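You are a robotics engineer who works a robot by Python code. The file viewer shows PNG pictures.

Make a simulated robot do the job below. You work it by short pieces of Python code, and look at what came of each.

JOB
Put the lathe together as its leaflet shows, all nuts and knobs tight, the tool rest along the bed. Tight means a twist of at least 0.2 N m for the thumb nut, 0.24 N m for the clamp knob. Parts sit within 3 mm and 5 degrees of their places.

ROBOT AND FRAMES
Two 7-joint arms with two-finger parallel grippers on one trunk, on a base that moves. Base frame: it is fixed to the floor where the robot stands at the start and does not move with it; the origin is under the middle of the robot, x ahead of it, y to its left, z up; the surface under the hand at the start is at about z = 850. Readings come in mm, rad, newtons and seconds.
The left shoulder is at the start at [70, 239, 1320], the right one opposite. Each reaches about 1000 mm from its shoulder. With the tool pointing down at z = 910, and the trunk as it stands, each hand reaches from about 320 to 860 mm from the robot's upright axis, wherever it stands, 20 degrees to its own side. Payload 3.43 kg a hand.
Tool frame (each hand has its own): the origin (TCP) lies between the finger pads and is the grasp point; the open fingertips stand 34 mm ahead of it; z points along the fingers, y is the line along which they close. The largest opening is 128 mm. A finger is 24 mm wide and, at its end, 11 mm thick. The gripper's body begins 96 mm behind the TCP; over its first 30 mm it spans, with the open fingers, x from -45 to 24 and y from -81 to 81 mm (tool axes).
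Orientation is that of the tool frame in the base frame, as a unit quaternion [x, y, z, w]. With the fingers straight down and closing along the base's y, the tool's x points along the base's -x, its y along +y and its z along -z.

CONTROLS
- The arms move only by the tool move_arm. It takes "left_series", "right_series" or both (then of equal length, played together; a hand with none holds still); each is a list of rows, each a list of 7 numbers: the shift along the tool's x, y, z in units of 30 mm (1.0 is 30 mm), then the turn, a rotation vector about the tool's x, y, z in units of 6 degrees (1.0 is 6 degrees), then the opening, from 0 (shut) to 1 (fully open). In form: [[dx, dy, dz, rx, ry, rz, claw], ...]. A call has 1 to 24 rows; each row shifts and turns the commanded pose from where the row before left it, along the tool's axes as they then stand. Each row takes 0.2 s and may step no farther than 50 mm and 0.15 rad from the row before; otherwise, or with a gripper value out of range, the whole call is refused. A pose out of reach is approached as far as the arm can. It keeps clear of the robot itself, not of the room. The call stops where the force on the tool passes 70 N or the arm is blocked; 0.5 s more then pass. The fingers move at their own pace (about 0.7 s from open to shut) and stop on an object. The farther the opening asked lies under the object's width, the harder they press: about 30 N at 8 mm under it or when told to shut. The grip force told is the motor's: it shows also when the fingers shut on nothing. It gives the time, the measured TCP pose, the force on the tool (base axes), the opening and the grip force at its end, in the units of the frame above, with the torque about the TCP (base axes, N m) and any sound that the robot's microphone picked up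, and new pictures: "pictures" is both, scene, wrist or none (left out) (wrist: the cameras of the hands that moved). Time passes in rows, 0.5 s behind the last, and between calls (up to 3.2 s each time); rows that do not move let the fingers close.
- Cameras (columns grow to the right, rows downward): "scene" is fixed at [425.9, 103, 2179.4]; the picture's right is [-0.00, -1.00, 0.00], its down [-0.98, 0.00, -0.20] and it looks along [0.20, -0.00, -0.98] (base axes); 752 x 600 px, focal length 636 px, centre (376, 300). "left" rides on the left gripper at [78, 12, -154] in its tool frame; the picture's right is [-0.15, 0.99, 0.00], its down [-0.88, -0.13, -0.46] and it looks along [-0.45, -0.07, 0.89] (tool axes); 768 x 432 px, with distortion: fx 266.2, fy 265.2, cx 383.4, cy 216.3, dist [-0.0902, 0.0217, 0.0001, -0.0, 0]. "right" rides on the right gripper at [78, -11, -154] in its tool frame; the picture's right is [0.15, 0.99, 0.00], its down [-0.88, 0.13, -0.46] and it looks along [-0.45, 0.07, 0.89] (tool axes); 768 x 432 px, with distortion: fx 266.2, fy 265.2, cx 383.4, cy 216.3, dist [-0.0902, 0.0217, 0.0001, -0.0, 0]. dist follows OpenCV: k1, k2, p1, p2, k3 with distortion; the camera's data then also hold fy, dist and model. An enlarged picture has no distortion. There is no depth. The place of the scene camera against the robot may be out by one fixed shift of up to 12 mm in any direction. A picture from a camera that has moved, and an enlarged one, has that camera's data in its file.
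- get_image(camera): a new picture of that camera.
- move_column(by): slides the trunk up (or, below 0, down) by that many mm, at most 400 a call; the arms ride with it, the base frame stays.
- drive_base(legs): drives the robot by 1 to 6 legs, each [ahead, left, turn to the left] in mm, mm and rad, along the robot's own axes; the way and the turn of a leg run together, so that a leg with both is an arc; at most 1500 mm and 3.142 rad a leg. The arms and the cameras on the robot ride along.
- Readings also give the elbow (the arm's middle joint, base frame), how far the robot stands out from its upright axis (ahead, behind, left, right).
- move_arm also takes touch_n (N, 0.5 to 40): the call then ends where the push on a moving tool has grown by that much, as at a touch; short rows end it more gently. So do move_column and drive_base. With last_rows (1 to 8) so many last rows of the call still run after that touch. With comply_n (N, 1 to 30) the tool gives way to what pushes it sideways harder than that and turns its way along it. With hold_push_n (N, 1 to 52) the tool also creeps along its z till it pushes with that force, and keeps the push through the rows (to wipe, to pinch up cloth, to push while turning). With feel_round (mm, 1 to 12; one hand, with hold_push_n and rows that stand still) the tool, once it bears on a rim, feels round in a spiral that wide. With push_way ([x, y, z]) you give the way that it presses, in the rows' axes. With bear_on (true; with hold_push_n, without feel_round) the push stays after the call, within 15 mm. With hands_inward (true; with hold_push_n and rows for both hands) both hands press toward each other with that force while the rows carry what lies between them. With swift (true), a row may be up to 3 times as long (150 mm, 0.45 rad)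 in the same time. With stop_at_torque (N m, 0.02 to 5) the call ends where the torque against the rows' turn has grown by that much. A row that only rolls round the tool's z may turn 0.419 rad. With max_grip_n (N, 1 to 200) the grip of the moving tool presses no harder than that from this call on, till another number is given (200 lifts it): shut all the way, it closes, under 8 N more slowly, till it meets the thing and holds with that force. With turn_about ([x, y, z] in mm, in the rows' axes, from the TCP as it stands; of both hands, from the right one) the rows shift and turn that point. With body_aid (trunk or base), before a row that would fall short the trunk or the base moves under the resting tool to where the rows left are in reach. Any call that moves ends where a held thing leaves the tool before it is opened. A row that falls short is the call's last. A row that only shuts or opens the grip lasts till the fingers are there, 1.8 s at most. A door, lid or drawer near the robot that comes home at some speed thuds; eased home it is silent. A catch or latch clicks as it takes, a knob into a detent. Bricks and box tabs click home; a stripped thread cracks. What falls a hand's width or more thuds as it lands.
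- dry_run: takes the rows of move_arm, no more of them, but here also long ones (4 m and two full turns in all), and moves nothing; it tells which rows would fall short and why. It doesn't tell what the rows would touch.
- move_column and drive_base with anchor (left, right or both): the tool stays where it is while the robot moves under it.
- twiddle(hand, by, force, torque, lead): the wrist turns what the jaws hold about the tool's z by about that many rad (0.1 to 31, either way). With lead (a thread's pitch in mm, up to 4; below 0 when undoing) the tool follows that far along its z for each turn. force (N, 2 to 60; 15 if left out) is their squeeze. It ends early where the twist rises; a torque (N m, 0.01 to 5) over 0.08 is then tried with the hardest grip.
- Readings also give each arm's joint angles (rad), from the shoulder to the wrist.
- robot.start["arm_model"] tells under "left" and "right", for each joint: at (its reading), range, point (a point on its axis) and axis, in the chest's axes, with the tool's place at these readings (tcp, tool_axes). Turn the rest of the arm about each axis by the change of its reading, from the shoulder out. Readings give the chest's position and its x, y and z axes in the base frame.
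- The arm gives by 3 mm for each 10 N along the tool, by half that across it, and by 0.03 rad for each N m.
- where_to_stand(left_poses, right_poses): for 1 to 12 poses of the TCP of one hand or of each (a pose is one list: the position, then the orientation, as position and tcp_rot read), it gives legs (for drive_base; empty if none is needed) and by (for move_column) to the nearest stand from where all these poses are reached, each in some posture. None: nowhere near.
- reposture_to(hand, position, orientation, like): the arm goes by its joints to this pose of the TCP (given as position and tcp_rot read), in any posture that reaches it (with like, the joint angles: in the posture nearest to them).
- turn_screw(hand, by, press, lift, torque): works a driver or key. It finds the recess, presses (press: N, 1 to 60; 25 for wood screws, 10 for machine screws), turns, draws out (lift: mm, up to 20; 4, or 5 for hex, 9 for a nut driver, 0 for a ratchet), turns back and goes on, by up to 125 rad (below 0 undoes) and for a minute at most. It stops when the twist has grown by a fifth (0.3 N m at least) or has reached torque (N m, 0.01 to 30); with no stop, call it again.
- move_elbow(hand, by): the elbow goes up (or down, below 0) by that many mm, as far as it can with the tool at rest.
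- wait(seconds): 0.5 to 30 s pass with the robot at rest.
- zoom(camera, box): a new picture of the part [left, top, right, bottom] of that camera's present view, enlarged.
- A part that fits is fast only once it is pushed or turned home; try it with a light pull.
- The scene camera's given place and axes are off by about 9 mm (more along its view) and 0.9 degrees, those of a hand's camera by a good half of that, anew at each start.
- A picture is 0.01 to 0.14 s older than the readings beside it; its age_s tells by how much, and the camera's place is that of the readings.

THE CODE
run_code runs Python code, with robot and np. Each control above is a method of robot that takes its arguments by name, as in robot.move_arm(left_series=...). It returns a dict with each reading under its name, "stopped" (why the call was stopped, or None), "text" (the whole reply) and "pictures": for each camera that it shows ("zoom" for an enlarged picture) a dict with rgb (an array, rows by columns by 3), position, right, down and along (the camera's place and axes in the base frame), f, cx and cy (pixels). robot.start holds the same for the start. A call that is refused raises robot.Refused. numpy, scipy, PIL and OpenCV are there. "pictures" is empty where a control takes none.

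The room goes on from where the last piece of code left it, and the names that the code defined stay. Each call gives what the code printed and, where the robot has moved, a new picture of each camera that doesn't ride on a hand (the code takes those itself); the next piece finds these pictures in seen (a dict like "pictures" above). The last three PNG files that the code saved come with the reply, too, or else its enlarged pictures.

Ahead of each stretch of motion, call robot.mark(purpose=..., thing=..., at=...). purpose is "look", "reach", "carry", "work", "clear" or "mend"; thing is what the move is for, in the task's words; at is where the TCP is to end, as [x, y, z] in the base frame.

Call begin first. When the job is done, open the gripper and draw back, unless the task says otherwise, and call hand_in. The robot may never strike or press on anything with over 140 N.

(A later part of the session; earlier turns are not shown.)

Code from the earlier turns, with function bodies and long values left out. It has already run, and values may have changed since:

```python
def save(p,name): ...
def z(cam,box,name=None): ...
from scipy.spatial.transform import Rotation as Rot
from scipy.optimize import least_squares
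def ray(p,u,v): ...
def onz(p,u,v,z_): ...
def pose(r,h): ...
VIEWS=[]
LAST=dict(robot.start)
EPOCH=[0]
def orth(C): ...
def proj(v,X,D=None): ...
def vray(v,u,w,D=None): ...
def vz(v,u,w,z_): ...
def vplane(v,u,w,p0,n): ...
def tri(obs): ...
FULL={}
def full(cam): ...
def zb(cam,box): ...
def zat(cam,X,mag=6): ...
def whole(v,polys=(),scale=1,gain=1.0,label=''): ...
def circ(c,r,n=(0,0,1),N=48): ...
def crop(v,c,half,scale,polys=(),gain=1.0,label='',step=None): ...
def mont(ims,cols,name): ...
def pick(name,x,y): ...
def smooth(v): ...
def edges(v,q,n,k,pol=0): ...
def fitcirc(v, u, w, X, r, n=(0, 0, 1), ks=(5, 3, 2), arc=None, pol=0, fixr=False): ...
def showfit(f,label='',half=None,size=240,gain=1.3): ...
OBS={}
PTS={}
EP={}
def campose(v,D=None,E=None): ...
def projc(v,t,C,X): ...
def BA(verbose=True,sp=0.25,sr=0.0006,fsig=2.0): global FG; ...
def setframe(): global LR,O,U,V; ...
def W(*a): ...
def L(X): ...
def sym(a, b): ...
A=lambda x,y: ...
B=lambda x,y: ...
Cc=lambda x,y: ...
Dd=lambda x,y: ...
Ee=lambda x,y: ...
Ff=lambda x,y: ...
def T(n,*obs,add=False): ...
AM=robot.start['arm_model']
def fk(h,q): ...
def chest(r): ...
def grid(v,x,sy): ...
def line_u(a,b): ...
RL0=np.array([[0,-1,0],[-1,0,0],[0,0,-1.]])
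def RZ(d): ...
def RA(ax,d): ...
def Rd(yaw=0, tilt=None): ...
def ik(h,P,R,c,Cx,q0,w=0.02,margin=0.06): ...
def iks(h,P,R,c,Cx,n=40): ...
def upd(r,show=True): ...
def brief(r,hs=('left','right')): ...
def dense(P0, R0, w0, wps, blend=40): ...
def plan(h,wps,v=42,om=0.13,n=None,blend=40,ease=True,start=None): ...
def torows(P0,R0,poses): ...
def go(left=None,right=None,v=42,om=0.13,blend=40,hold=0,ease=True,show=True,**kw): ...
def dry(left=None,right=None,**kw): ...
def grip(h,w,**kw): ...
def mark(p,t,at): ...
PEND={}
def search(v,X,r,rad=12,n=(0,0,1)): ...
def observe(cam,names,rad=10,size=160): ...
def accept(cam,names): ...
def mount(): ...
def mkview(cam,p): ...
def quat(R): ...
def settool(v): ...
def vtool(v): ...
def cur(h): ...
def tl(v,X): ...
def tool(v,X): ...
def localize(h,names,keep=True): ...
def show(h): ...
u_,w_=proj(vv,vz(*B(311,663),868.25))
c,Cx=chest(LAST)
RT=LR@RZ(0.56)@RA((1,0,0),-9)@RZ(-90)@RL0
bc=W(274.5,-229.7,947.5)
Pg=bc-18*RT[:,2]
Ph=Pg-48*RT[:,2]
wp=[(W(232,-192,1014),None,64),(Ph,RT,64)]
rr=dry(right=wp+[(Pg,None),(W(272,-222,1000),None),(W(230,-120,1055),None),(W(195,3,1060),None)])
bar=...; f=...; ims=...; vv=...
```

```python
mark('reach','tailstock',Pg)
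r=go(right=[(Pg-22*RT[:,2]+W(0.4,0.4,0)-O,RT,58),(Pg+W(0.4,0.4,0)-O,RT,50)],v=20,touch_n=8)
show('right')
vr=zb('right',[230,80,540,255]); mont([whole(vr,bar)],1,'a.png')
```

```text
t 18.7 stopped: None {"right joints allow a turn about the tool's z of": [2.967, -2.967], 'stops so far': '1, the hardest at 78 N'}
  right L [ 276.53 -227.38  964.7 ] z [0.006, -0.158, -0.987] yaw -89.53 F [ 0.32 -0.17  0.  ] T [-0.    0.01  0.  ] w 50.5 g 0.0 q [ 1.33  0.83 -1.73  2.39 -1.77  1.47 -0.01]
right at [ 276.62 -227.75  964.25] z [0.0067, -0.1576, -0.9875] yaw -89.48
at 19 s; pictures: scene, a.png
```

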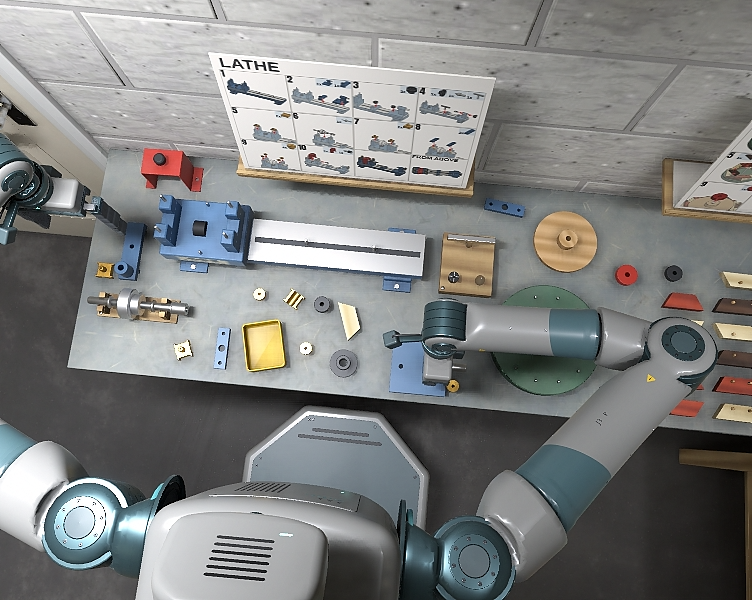

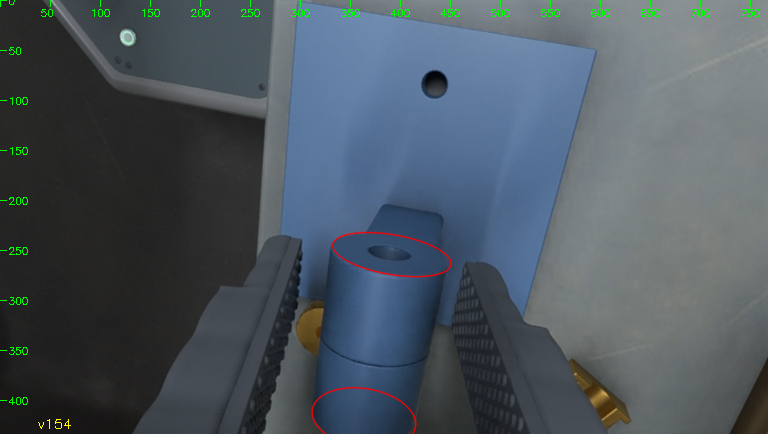

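```python
def seg(a,b,n=12,trim=0.08):
    t=np.linspace(trim,1-trim,n)[:,None]; a=np.array(a,float); b=np.array(b,float); return a+(b-a)*t, np.tile((b-a)/np.linalg.norm(b-a),(n,1))
def arc3(c,r,e1=(1,0,0),e2=(0,1,0),a0=0,a1=360,n=24):
    t=np.radians(np.linspace(a0,a1,n,endpoint=(a1-a0)<360))[:,None]; e1=np.array(e1,float); e2=np.array(e2,float)
    return np.array(c,float)+r*(np.cos(t)*e1+np.sin(t)*e2), -np.sin(t)*e1+np.cos(t)*e2
def fitmodel(views,curves,P,R,sig=(3,3,3,.05,.05,.05),ks=(8,4,2,2),axes=None):
    # object pose (P,R) in the world from edges; sig = prior (mm, rad) along the given axes (default: object axes)
    per=isinstance(curves,dict); axes=R if axes is None else axes
    x=np.zeros(6); sig=np.array(sig,float)
    def Tm(x): return P+axes@x[:3], Rot.from_rotvec(axes@x[3:]).as_matrix()@R
    for k in ks:
        p,r=Tm(x); data=[]
        for v in views:
            cs=curves[v['id']] if per else curves
            X=np.concatenate([c[0] for c in cs]); Tn=np.concatenate([c[1] for c in cs])
            q=proj(v,X@r.T+p); H_,W_=v['rgb'].shape[:2]; m=(q[:,0]>k+3)&(q[:,0]<W_-k-3)&(q[:,1]>k+3)&(q[:,1]<H_-k-3)
            if m.sum()<3: continue
            tq=proj(v,(X+0.01*Tn)@r.T+p)-q; nn=np.stack([tq[:,1],-tq[:,0]],1); nn/=np.linalg.norm(nn,axis=1)[:,None]
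            e,g=edges(v,q[m],nn[m],k); data.append((v,X[m],nn[m],e,np.clip(g/np.median(g),0,1)))
        def res(x):
            p,r=Tm(x); return np.concatenate([((proj(v,X@r.T+p)-e)*nn).sum(1)*w/1.0 for v,X,nn,e,w in data]+[x/sig])
        s=least_squares(res,x,loss='soft_l1',f_scale=0.7,x_scale=sig); x=s.x
    print('  fit dx',x[:3],'drot(deg)',np.degrees(x[3:]),'med err %.2f'%np.median(np.abs(s.fun[:-6])))
    return Tm(x)
def drawm(curves,P,R,col=(255,0,0)): return [(c[0]@R.T+P,col) for c in curves]
def desc(n,P,R):
    M=LR.T@R; print(n,L(P),'rot(deg, lathe axes)',np.degrees(Rot.from_matrix(M).as_rotvec()))
# tailstock model: origin at the hole on the plate top, axes as the lathe's
TAILM=[seg((-19.9,-53.6,0),(-19.9,53.6,0)),seg((-19.9,53.6,0),(45,53.6,0)),seg((-19.9,-53.6,0),(45,-53.6,0)),arc3((0,0,0),4.85),arc3((40,0,79.2),6.2,(0,1,0),(0,0,1))]
r=grip('right',0)
v1=zb('right',[280,60,490,178]); v2=zb('right',[325,150,453,222])
Pt,Rt=fitmodel([v1,v2],TAILM,W(219.6,-230,868.25),LR@RZ(0.56),sig=(3,3,1,.01,.01,.03)); desc('tail',Pt,Rt); show('right')
mont([whole(v1,drawm(TAILM,Pt,Rt)),whole(v2,drawm(TAILM,Pt,Rt))],1,'a.png')
```

```text
t 19.3 stopped: None {"right joints allow a turn about the tool's z of": [2.967, -2.967], 'stops so far': '1, the hardest at 78 N'}
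  right L [ 276.61 -227.17  964.6 ] z [0.006, -0.161, -0.987] yaw -89.53 F [-1.95  0.4   1.1 ] T [-0.02  0.02 -0.01] w 33.3 g 30.1 q [ 1.33  0.83 -1.73  2.39 -1.77  1.47 -0.01]
  fit dx [ 0.74 -0.7  -0.47] drot(deg) [-0.1  -0.15 -0.14] med err 0.10
tail [ 220.35 -230.69  867.78] rot(deg, lathe axes) [-0.1  -0.15  0.42]
right at [ 276.74 -227.17  964.55] z [0.0065, -0.1601, -0.9871] yaw -89.53
at 19 s; pictures: scene, a.png
```

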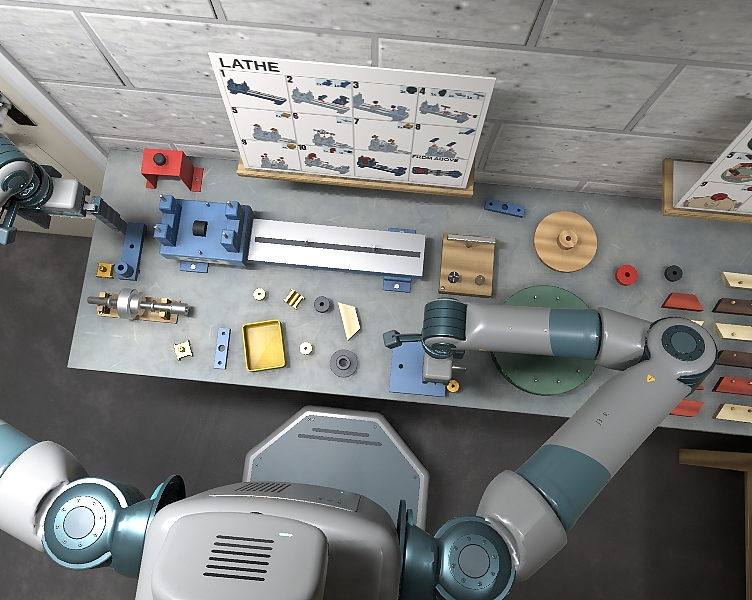

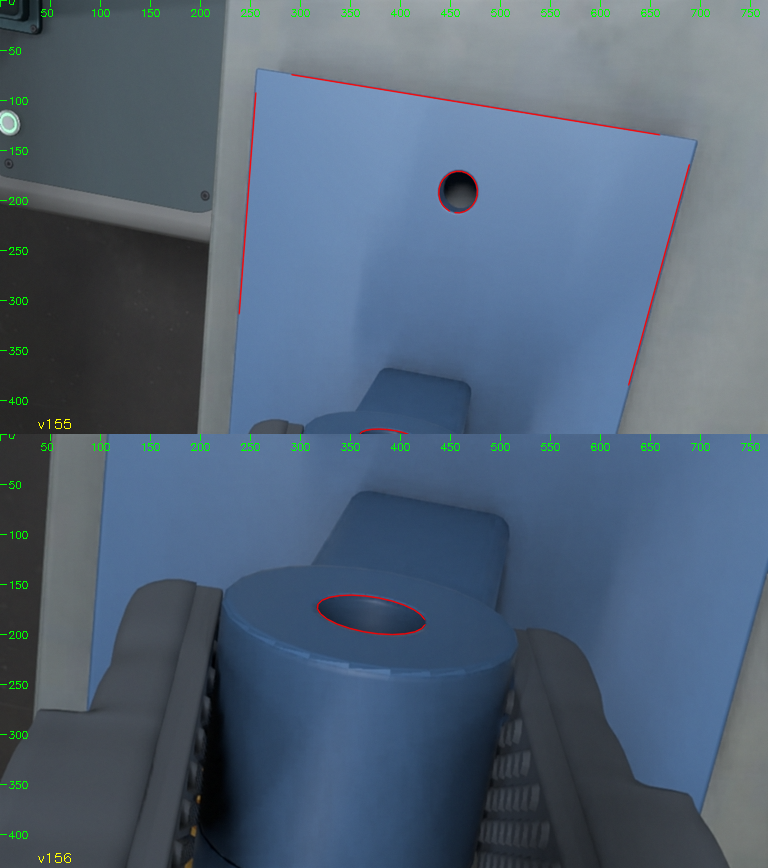

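```python
HELD={}
def sethold(h,P,R):
    Pc,Rc=cur(h); HELD[h]=(Rc.T@(P-Pc),Rc.T@R)
def held(h):
    Pc,Rc=cur(h); t,r=HELD[h]; return Pc+Rc@t,Rc@r
def ot(h,P,R,w=None):
    t,r=HELD[h]; Rc=R@r.T; return (np.asarray(P)-Rc@t,Rc,w)
sethold('right',Pt,Rt)
mark('carry','tailstock',ot('right',W(139.9,0,920.4),LR)[0])
r=go(right=[ot('right',W(219,-229.5,912),Rt),ot('right',W(180,-150,972),LR),ot('right',W(139.9,-10,972),LR),ot('right',W(139.9,0,959),LR)],v=32,blend=30)
ims=observe('right',['st1','k1','n1','c1a','c1b'],12)
v1=zb('right',[280,60,490,178]); v2=zb('right',[325,150,453,222])
Pt,Rt=fitmodel([v1,v2],TAILM,*held('right'),sig=(3,3,3,.05,.05,.03)); desc('tail',Pt,Rt); show('right')
v3=zat('right',Pt)
mont([whole(FULL['right']),whole(v1,drawm(TAILM,Pt,Rt)),crop(v3,proj(v3,Pt),(96,54),4,[circ(PTS['st2'],3)])],1,'a.png'); mont(ims,8,'b.png')
```

```text
t 22.1 stopped: None {"right joints allow a turn about the tool's z of": [3.491, -2.443], 'stops so far': '1, the hardest at 78 N'}
  right L [ 196.13    2.59 1055.3 ] z [0.002, -0.154, -0.988] yaw -89.46 F [ 0.82 -0.12 -7.4 ] T [-0.03 -0.03 -0.03] w 33.0 g 30.1 q [ 1.52  0.5  -1.59  1.66 -1.48  1.59 -0.42]
right c1a dev [-4.77  2.  ] r 3.65 e 0.46
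right c1b dev [-1.84 -3.9 ] r 3.30 e 0.43
  fit dx [-0.2   1.92  1.1 ] drot(deg) [ 1.34 -0.3   0.05] med err 0.10
tail [138.61   1.08 959.49] rot(deg, lathe axes) [ 1.56 -0.19  0.52]
right at [ 195.65    2.21 1054.9 ] z [0.0021, -0.1547, -0.988] yaw -89.48
at 22 s; pictures: scene, a.png, b.png
```

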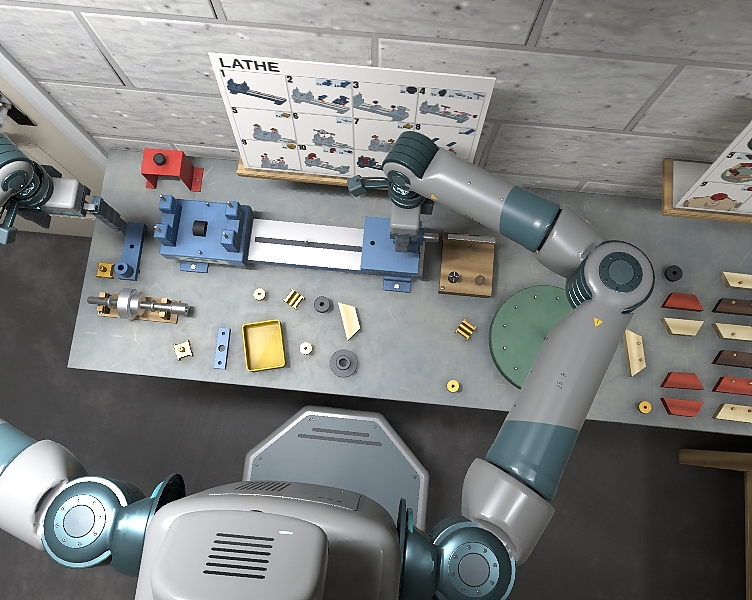

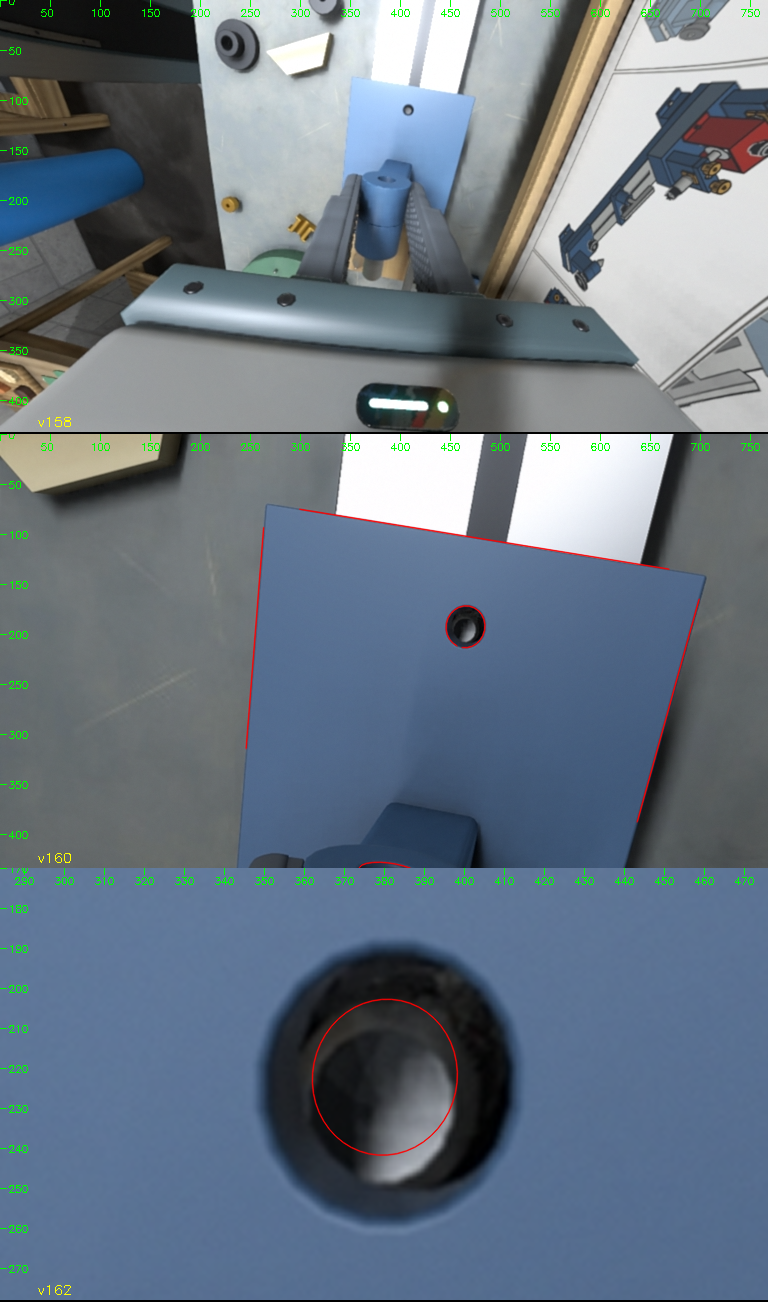

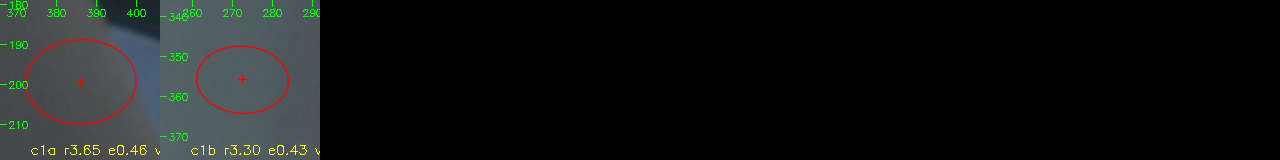

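```python
ims=observe('right',['hw','n3'],12)
f=fitcirc(v3,379.5,229,PTS['st2'],3.0,ks=(3,2),arc=(-20,160),fixr=True); PEND['right','st2']=f; ims.append(showfit(f,'st2',size=160,gain=2)); print(L(f['c']))
localize('right',['hw','n3','st2'],keep=False)
Pt,Rt=fitmodel([v1,v2],TAILM,Pt,Rt,sig=(3,3,3,.05,.05,.03)); desc('tail',Pt,Rt); sethold('right',Pt,Rt); show('right')
vb=zb('right',[340,0,500,90])
BEDM=[seg((60,s*44.5,0),(112,s*44.5,0)) for s in(-1,1)]+[seg((60,s*6,0),(112,s*6,0)) for s in(-1,1)]
Pb,Rb=fitmodel([vb],BEDM,W(0,0,908.4),LR,sig=(.01,3,3,.001,.001,.01)); desc('bed',Pb+Rb@[86,0,0],Rb)
mont(ims,8,'b.png'); mont([whole(vb,drawm(BEDM,Pb,Rb))],1,'a.png')
```

```text
right hw dev [1.14 0.33] r 8.62 e 0.23
right n3 dev [1.13 0.06] r 3.29 e 0.05
[140.96   0.07 938.41]
localized right [1.3  0.22 0.06 0.09 0.71 0.16] res 0.17
  fit dx [-1.03 -0.05  0.18] drot(deg) [-0.02  0.06  0.  ] med err 0.10
tail [137.58   1.02 959.67] rot(deg, lathe axes) [ 1.54 -0.12  0.53]
right at [ 194.75    2.18 1054.97] z [0.0008, -0.155, -0.9879] yaw -89.48
  fit dx [-0.   -0.08  0.32] drot(deg) [ 0.   -0.    0.02] med err 0.12
bed [ 86.    -0.05 908.72] rot(deg, lathe axes) [ 0.   -0.    0.02]
at 22 s; pictures: b.png, a.png
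```

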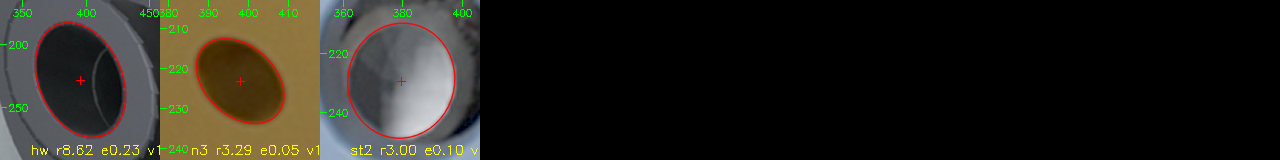

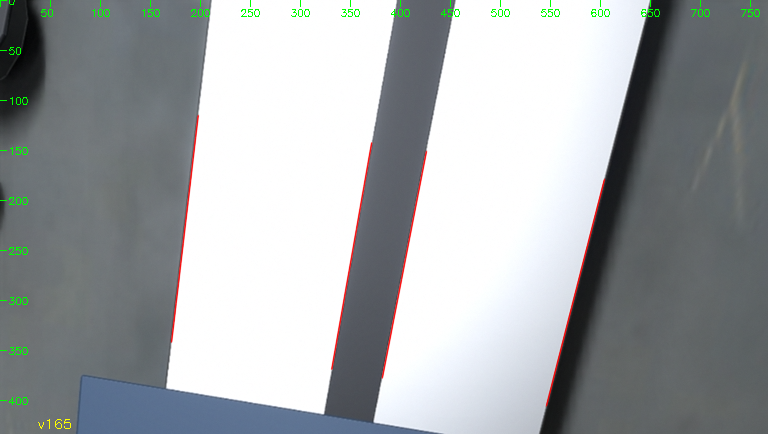

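```python
r=go(right=[ot('right',W(139.9,0,956),LR),ot('right',W(139.9,0,931),LR)],v=8,om=0.02,blend=1,touch_n=6)
ims=observe('right',['hw','n3','st2'],10); mont(ims,8,'b.png')
v1=zb('right',[280,60,490,178]); v2=zb('right',[325,150,453,222])
Pt,Rt=fitmodel([v1,v2],TAILM,*held('right'),sig=(3,3,3,.05,.05,.03)); desc('tail',Pt,Rt); show('right')
vb=zb('right',[340,0,500,90])
BEDM=[seg((70,s*44.5,0),(112,s*44.5,0)) for s in(-1,1)]+[seg((70,s*6,0),(112,s*6,0)) for s in(-1,1)]
Pb,Rb=fitmodel([vb],BEDM,W(0,0,908.6),LR,sig=(.01,3,1,.001,.001,.01)); desc('bed',Pb+Rb@[86,0,0],Rb)
mont([whole(v1,drawm(TAILM,Pt,Rt))],1,'a.png')
```

```text
t 23.7 stopped: stopped in row 5 (right hand): the force on the tool changed by as much as was asked; the commanded pose now lies on the row's line, as far along as the tool got {"right joints allow a turn about the tool's z of": [3.491, -2.443], 'stops so far': '1, the hardest at 78 N', 'stopped in row 5 (right hand)': "the force on the tool changed by as much as was asked; the commanded pose now lies on the row's line, as far along as the tool got"}
  right L [ 195.78    3.96 1045.1 ] z [-0.001, -0.176, -0.984] yaw -90.21 F [-1.4   0.86 -6.8 ] T [ 0.04 -0.07  0.01] w 33.0 g 29.8 q [ 1.5   0.49 -1.59  1.64 -1.47  1.59 -0.43]
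right hw dev [0.87 0.34] r 8.61 e 0.21
right n3 dev [0.73 0.22] r 3.27 e 0.04
right st2 dev [ 0.38 -0.31] r 3.04 e 0.19
  fit dx [-1.15  0.63  1.24] drot(deg) [ 0.38  0.76 -0.09] med err 0.10
tail [138.21   2.32 951.21] rot(deg, lathe axes) [ 0.62  0.66 -0.31]
right at [ 196.59    4.26 1045.2 ] z [-0.0018, -0.1774, -0.9841] yaw -90.24
  fit dx [ 0.   -0.52 -0.45] drot(deg) [0.   0.   0.11] med err 0.12
bed [ 86.    -0.35 908.15] rot(deg, lathe axes) [0.   0.   0.11]
at 24 s; pictures: scene, b.png, a.png
```

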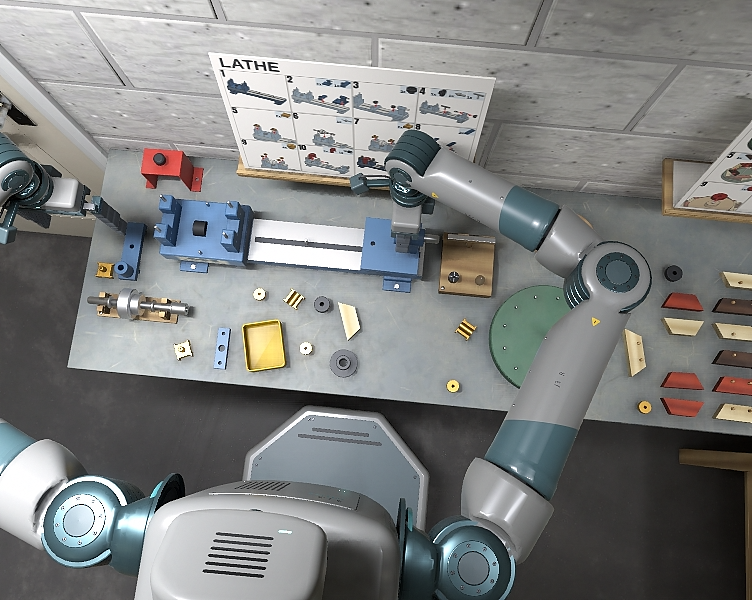

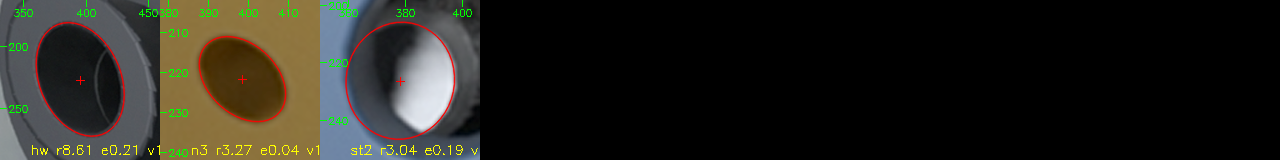

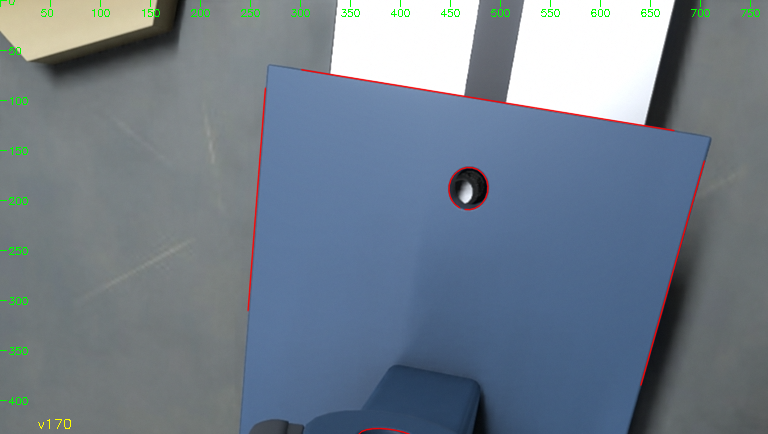

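```python
localize('right',['hw','n3'],keep=False)
def tailfit(P=None,R=None):
    global v1,v2
    v1=zb('right',[280,60,490,178]); v2=zb('right',[325,150,453,222])
    Pt,Rt=fitmodel([v1,v2],TAILM,*held('right'),sig=(3,3,3,.05,.05,.03)); desc('tail',Pt,Rt); sethold('right',Pt,Rt); show('right'); return Pt,Rt
Pt,Rt=tailfit()
r=go(right=[ot('right',W(139.9,0,951.8),LR@RA((0,1,0),0.4))],v=2,om=0.02)
ims=observe('right',['hw','n3','st2'],10); mont(ims,8,'b.png'); localize('right',['hw','n3'],keep=False)
Pt,Rt=tailfit(); v3=zat('right',Pt)
mont([crop(v3,proj(v3,Pt),(96,54),4,[circ(PTS['st2'],3),(circ(Pt-12*Rt[:,2],4.8),(0,255,255))],gain=1.6)],1,'a.png')
```

```text
localized right [ 0.96  0.21 -0.29  0.04  0.43  0.2 ] res 0.27
  fit dx [-1.16  0.62  1.24] drot(deg) [ 0.37  0.77 -0.09] med err 0.09
tail [137.53   2.23 951.39] rot(deg, lathe axes) [ 0.59  0.72 -0.34]
right at [ 196.01    4.18 1045.33] z [-0.0027, -0.1777, -0.9841] yaw -90.25
t 24.8 stopped: None {"right joints allow a turn about the tool's z of": [3.491, -2.443], 'stops so far': '1, the hardest at 78 N'}
  right L [ 198.34    1.62 1045.9 ] z [0.003, -0.187, -0.982] yaw -89.78 F [-0.57 -0.36 -8.  ] T [ 0.05 -0.03 -0.02] w 33.0 g 29.6 q [ 1.51  0.49 -1.59  1.63 -1.46  1.6  -0.44]
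right hw dev [ 0.42 -0.32] r 8.60 e 0.24
right n3 dev [ 0.11 -0.53] r 3.28 e 0.04
right st2 dev [ 0.19 -0.93] r 2.97 e 0.10
localized right [ 0.42 -0.35  0.42  0.43  0.24  0.3 ] res 0.59
  fit dx [-0.01 -0.01 -0.03] drot(deg) [0.01 0.02 0.03] med err 0.08
tail [140.    -1.07 952.39] rot(deg, lathe axes) [0.04 0.52 0.13]
right at [ 198.11    2.27 1046.55] z [0.0024, -0.1874, -0.9823] yaw -89.82
at 25 s; pictures: scene, b.png, a.png
```

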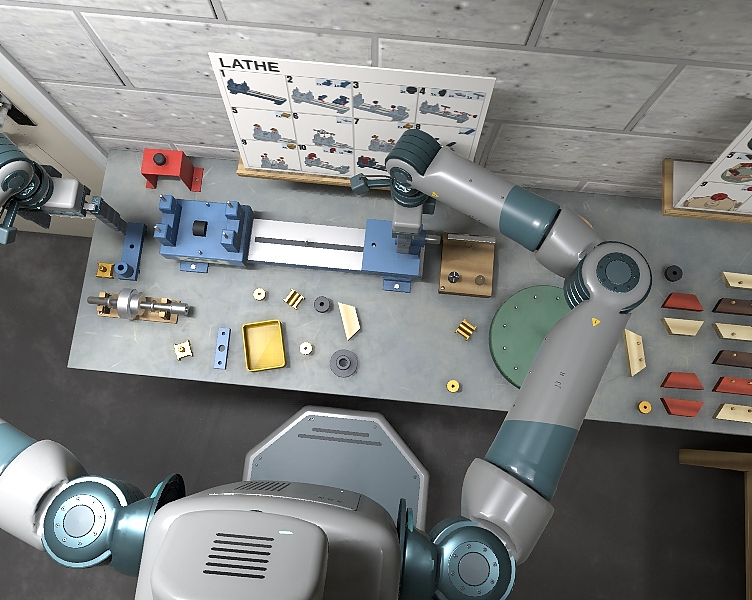

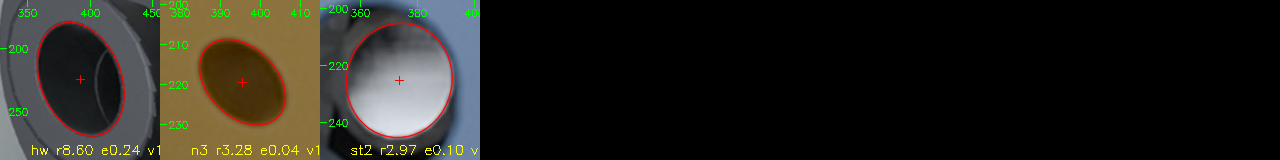

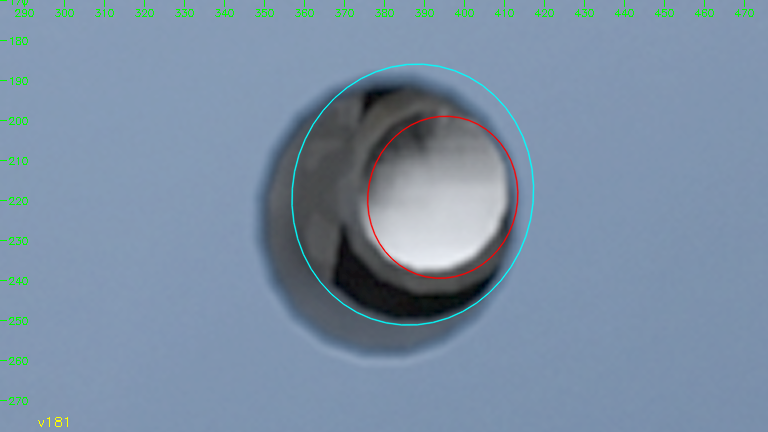

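```python
r=go(right=[ot('right',W(139.9,-0.4,945),Rt),ot('right',W(139.9,-0.2,918),LR@RA((0,1,0),0.2))],v=6,om=0.02,blend=1,touch_n=9)
ims=observe('right',['hw','n3','st2'],10); mont(ims,8,'b.png'); localize('right',['hw','n3','st2'],keep=False)
Pt,Rt=tailfit()
mont([whole(v1,drawm(TAILM,Pt,Rt))],1,'a.png')
```

```text
t 27.2 stopped: stopped in row 7 (right hand): the force on the tool changed by as much as was asked; the commanded pose now lies on the row's line, as far along as the tool got {"right joints allow a turn about the tool's z of": [3.491, -2.443], 'stops so far': '1, the hardest at 78 N', 'stopped in row 7 (right hand)': "the force on the tool changed by as much as was asked; the commanded pose now lies on the row's line, as far along as the tool got"}
  right L [ 197.28    3.11 1016.7 ] z [0.01, -0.188, -0.982] yaw -89.83 F [-0.41  0.06 -5.3 ] T [-0.01 -0.08  0.08] w 32.9 g 30.0 q [ 1.46  0.48 -1.61  1.61 -1.5   1.57 -0.45]
right hw dev [ 0.37 -0.07] r 8.60 e 0.20
right n3 dev [ 0.08 -0.59] r 3.27 e 0.04
right st2 dev [ 0.27 -0.87] r 2.99 e 0.06
localized right [ 1.25  0.14  0.33  0.92 -0.04  0.63] res 0.75
  fit dx [ 0.43 -0.05 -0.51] drot(deg) [-0.05 -0.26 -0.06] med err 0.18
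tail [140.3    0.39 921.69] rot(deg, lathe axes) [-0.16 -0.09  0.09]
right at [ 197.41    4.05 1016.72] z [0.0085, -0.19, -0.9817] yaw -89.80
at 27 s; pictures: scene, b.png, a.png
```

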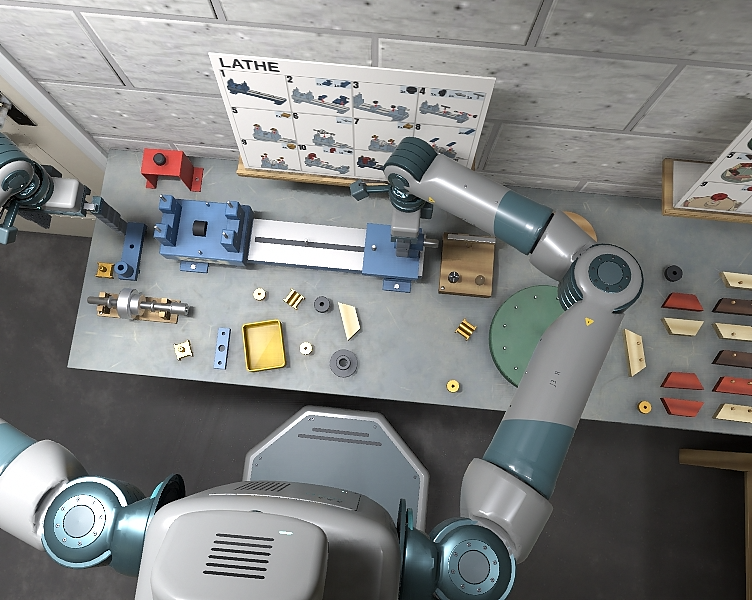

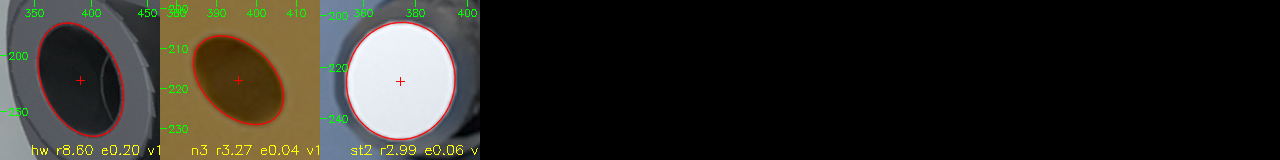

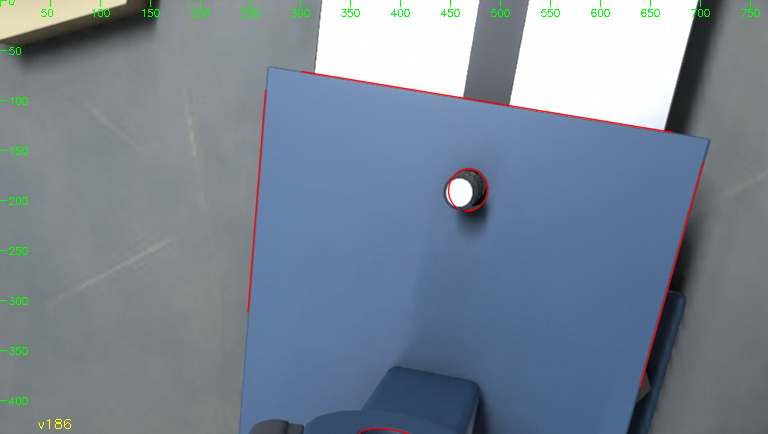

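```python
v82=VIEWS[82]; X,e=tri([(FULL['scene'],558.5,333.5),(v82,135,547-432)]); print('rod top',L(X),e)
P,R=cur('right')
wp=[(P-62*R[:,2],R,60),(W(260,-10,1095),Rd(-80),60),(W(640,-10,1060),Rd(-15),60),(W(775,20,985),Rd(0),60),(W(779,23.5,945),Rd(0),60)]
rr=dry(right=wp); dry(right=wp+[(W(779,23.5,897),None)])
mark('clear','tailstock',P-62*R[:,2])
r=grip('right',56)
r=go(right=[(P-62*R[:,2],R,60)],v=32,show=False)
v1=zb('right',[300,70,470,166]); Pt,Rt=fitmodel([v1],TAILM[:3],W(140,0,920.6),LR,sig=(3,3,3,.02,.02,.03)); desc('tail',Pt,Rt)
mont([whole(v1,drawm(TAILM,Pt,Rt))],1,'a.png')
```

```text
rod top [ 512.64 -146.04  971.23] [1.43, 1.43]
right hand would fall short: row 16, 17, 18, 19 (row 16: joint 7 at its end (1 is at the shoulder); short by 15.0 mm and 0.035 rad; another posture of the arm reaches the last pose; with body_aid the robot looks for a place from which the rows are in reach)
right hand would fall short: row 16, 17, 18, 19 (row 16: joint 7 at its end (1 is at the shoulder); short by 21.0 mm and 0.035 rad; another posture of the arm reaches the last pose; with body_aid the robot looks for a place from which the rows are in reach)
t 27.8 stopped: None {"right joints allow a turn about the tool's z of": [3.491, -2.443], 'stops so far': '1, the hardest at 78 N'}
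  right L [ 197.67    3.15 1016.3 ] z [0.01, -0.191, -0.982] yaw -89.83 F [-0.95  0.4  -0.3 ] T [-0.01 -0.02  0.  ] w 56.5 g 0.0 q [ 1.46  0.48 -1.61  1.61 -1.5   1.57 -0.45]
  fit dx [1.38 0.68 0.55] drot(deg) [-0.04 -0.34  0.08] med err 0.28
tail [141.38   0.68 921.15] rot(deg, lathe axes) [-0.04 -0.34  0.08]
at 29 s; pictures: scene, a.png
```

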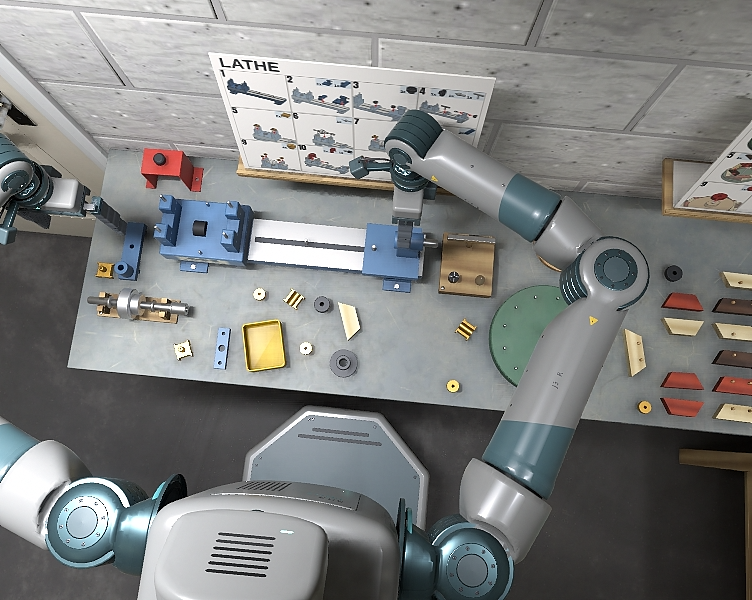

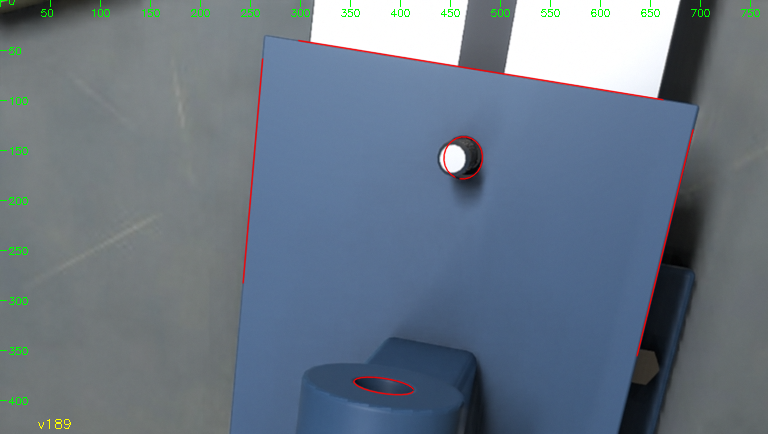

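```python
wp=[(W(270,-5,1095),Rd(-85),60),(W(640,-10,1050),Rd(-35),60),(W(775,20,985),Rd(-25),60),(W(779,23.5,945),Rd(-25),60)]
rr=dry(right=wp+[(W(779,23.5,897),None)])
wl=[(W(-379.6,-50,1030),Rd(0.5),70),(W(-379.6,-50,960),Rd(0.5),60)]
rl=dry(left=wl+[(W(-379.6,-50,893),None)])
if 'every' in rr['text'] and 'every' in rl['text']:
    mark('reach','tool rest base',W(-379.6,-50,893))
    r=go(right=wp,left=wl,v=45)
    ims=observe('left',['us1','bh','bp','us2','sLF','gh'],10)+observe('right',['k2','wd','c1a','c1b','n4'],10); mont(ims,8,'b.png')
    mont([whole(FULL['left']),whole(FULL['right'])],1,'a.png')
```

```text
every row is in reach
every row is in reach
t 34.0 stopped: None {"left joints allow a turn about the tool's z of": [3.665, -2.269], "right joints allow a turn about the tool's z of": [5.934, 0.0], 'stops so far': '1, the hardest at 78 N'}
  left L [-380.9   -50.33  959.4 ] z [-0.004, -0.0, -1.0] yaw 0.48 F [0.65 0.47 0.  ] T [-0.03  0.01  0.  ] w 60.1 g 0.0 q [ 1.18  1.19 -1.4   1.81  1.38 -1.42  0.64]
  right L [778.2   21.76 941.9 ] z [-0.009, -0.003, -1.0] yaw -25.34 F [-0.21  0.08 -0.1 ] T [-0.01  0.01 -0.02] w 59.5 g 0.0 q [ 1.32  1.06 -1.57  0.85 -1.51  1.33 -2.93]
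left us1 dev [-0.81 -0.43] r 1.93 e 0.11
left bh dev [-0.93 -0.25] r 4.83 e 0.29
left bp dev [-0.93 -0.46] r 6.35 e 0.13
left sLF dev [0.6  1.34] r 2.06 e 0.53
left gh dev [-0.58 -3.27] r 3.76 e 0.37
right k2 dev [1.12 1.16] r 4.38 e 0.11
right wd dev [0.97 1.33] r 5.53 e 0.06
right c1b dev [1.01 1.52] r 3.69 e 0.16
at 34 s; pictures: scene, b.png, a.png
```

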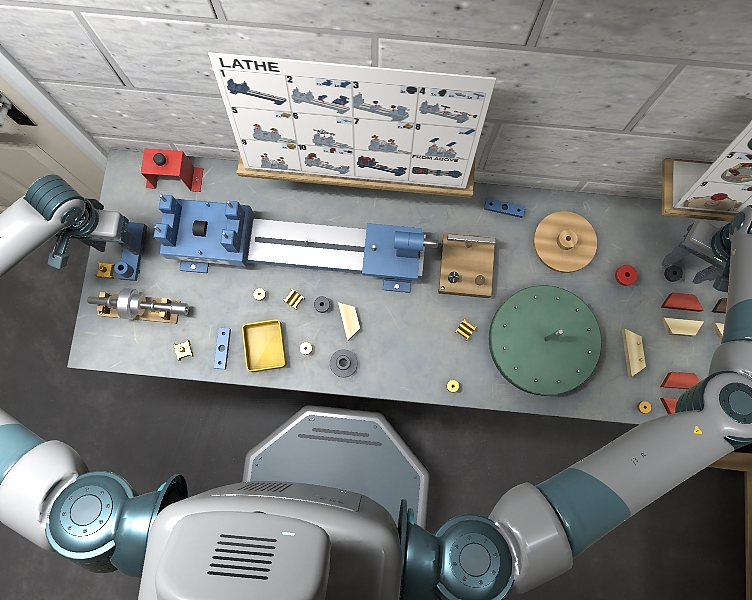

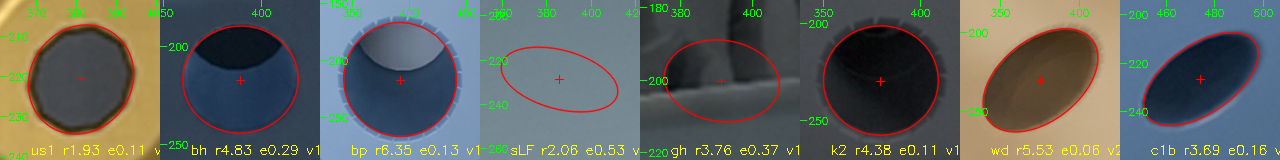

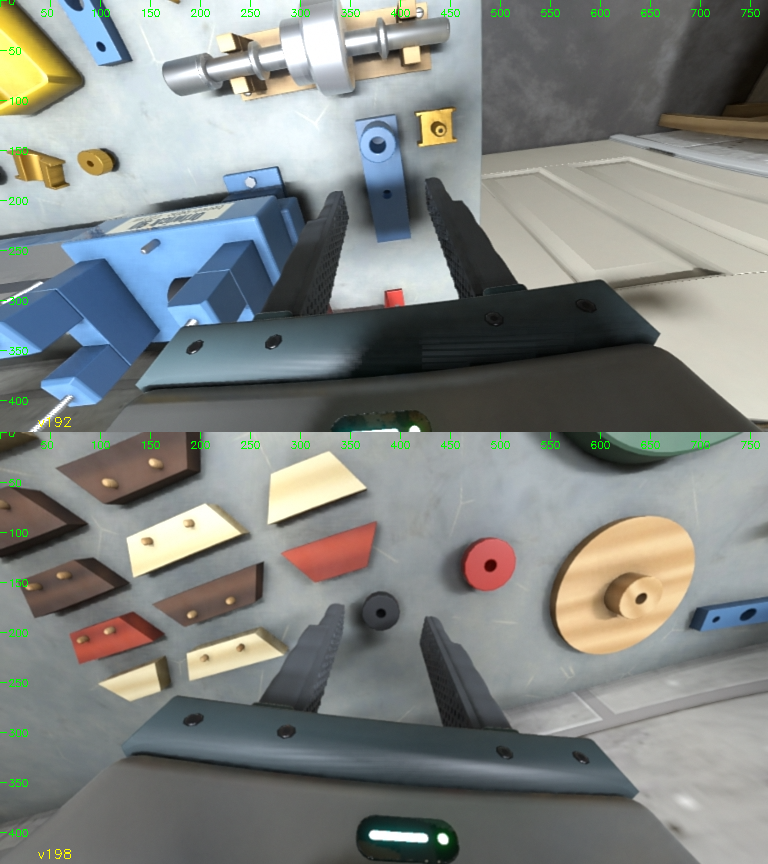

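```python
localize('left',['us1','bh','bp']); localize('right',['k2','wd','c1b'])
BANM=[arc3((0,0,0),4.8),arc3((0,-55.9,36.2),6.35),seg((-18,53.6,0),(18,53.6,0)),seg((-18,-35,0),(-18,53,0)),seg((18,-35,0),(18,53,0))]
v1=zb('left',[270,110,510,245]); Pt,Rt=fitmodel([v1],BANM,PTS['bh'],LR@RZ(0.5),sig=(2,2,.5,.005,.005,.03),ks=(4,2,2)); desc('banjo',Pt,Rt)
im0=whole(v1,drawm(BANM,Pt,Rt))
yw=np.degrees(Rot.from_matrix(LR.T@Rt).as_rotvec()[2]); Pg=Pt+Rt@[0,-19,23.2]
r=go(left=[(Pg+[0,0,25],Rd(yw),54),(Pg,Rd(yw),50)],v=20,touch_n=8)
if not r['stopped']:
    r=grip('left',0)
    v1=zb('left',[250,105,530,262]); Pt,Rt=fitmodel([v1],BANM[:3],Pt,Rt,sig=(3,3,1,.01,.01,.03)); desc('banjo',Pt,Rt); show('left')
    mont([im0,whole(v1,drawm(BANM,Pt,Rt))],1,'a.png')
```

```text
localized left [-0.43  0.27 -0.44  0.35 -0.8   0.05] res 0.95
localized right [ 1.03  1.1   0.98 -0.7   0.87 -0.19] res 0.2
  fit dx [ 0.   -0.13  0.07] drot(deg) [ 0.05 -0.06 -0.01] med err 0.13
banjo [-379.81  -31.25  870.55] rot(deg, lathe axes) [ 0.05 -0.06  0.49]
t 37.3 stopped: None {"left joints allow a turn about the tool's z of": [3.665, -2.443], 'stops so far': '1, the hardest at 78 N'}
  left L [-380.03  -50.04  894.5 ] z [0.0, 0.0, -1.0] yaw 0.71 F [-0.62  0.14  0.5 ] T [-0.02  0.03  0.06] w 50.4 g 0.0 q [ 1.08  1.15 -1.43  1.74  1.32 -1.3   0.63]
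t 38.0 stopped: None {"left joints allow a turn about the tool's z of": [3.665, -2.443], 'stops so far': '1, the hardest at 78 N'}
  left L [-379.82  -50.12  894.3 ] z [0.0, -0.002, -1.0] yaw 0.71 F [-0.53  0.25 -0.3 ] T [ 0.07  0.02 -0.02] w 35.5 g 30.1 q [ 1.08  1.15 -1.42  1.74  1.32 -1.3   0.63]
  fit dx [-0.1  -1.09  0.47] drot(deg) [-0.12 -0.04  0.04] med err 0.11
banjo [-379.9   -32.34  871.01] rot(deg, lathe axes) [-0.07 -0.1   0.53]
left at [-379.85  -50.24  893.86] z [0.0011, -0.0016, -1.0] yaw 0.75
at 38 s; pictures: scene, a.png
```

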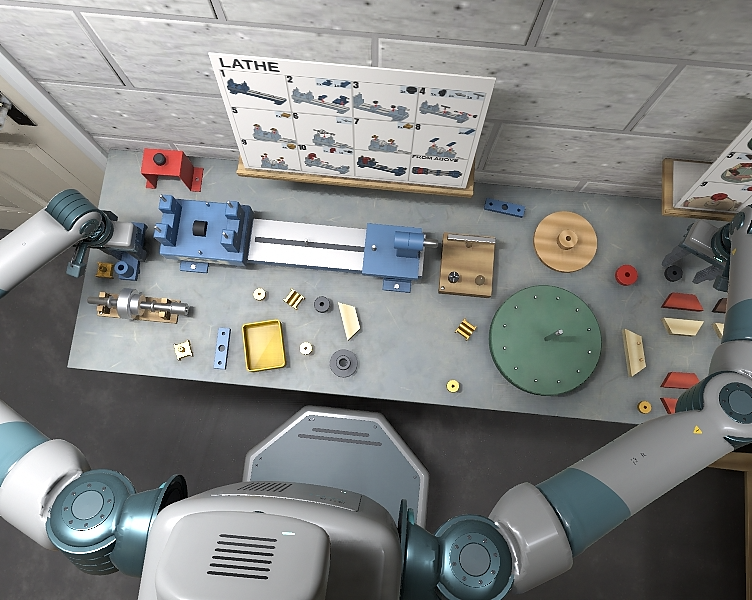

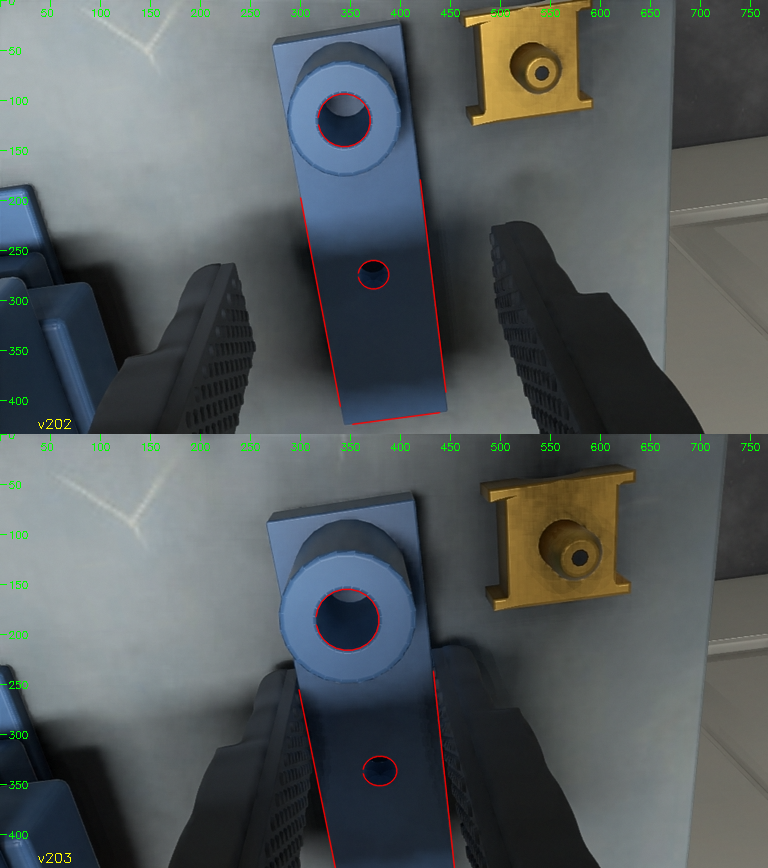

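```python
sethold('left',Pt,Rt)
wl=[ot('left',W(-380,-34,955),Rt),ot('left',W(-345,-125,992),LR),ot('left',W(-90,-125,992),LR),ot('left',W(0,-25,980),LR),ot('left',W(0,0,975),LR),ot('left',W(0,0,958),LR)]
rl=dry(left=wl)
mark('carry','tool rest base',ot('left',W(0,0,922.4),LR)[0])
r=go(left=wl,v=40,blend=45)
ims=observe('left',['k1','n1','st2','sRF','sRB','n2','hw'],10); mont(ims,8,'b.png')
v1=zb('left',[250,105,530,262]); Pt,Rt=fitmodel([v1],BANM[:2]+[seg((-18,-71.5,0),(18,-71.5,0)),seg((-18,-70,0),(-18,-35,0)),seg((18,-70,0),(18,-35,0))],*held('left'),sig=(1,1,1,.02,.02,.01)); desc('banjo',Pt,Rt); show('left')
mont([whole(FULL['left']),whole(v1,drawm(BANM,Pt,Rt))],1,'a.png')
```

```text
every row is in reach
t 41.9 stopped: None {"left joints allow a turn about the tool's z of": [4.363, -1.745], 'stops so far': '1, the hardest at 78 N'}
  left L [ -0.4  -18.91 983.2 ] z [0.004, -0.002, -1.0] yaw -0.09 F [-0.94 -0.6  -6.1 ] T [ 0.03 -0.03 -0.01] w 35.6 g 30.2 q [ 1.28  0.45 -1.43  1.8   1.32 -1.63  1.33]
left k1 dev [0.06 0.04] r 4.70 e 0.41
left n1 dev [ 0.04 -0.2 ] r 3.34 e 0.04
left st2 dev [ 0.14 -0.09] r 2.96 e 0.07
left sRF dev [-0.55  0.09] r 2.00 e 0.09
left sRB dev [-0.47  0.25] r 1.99 e 0.06
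  fit dx [ 0.01  0.18 -0.5 ] drot(deg) [0.07 0.02 0.03] med err 0.10
banjo [  0.91  -0.73 960.2 ] rot(deg, lathe axes) [ 0.04 -0.26 -0.27]
left at [  0.61 -18.83 983.53] z [0.0043, -0.0008, -1.0] yaw -0.08
at 42 s; pictures: scene, b.png, a.png
```

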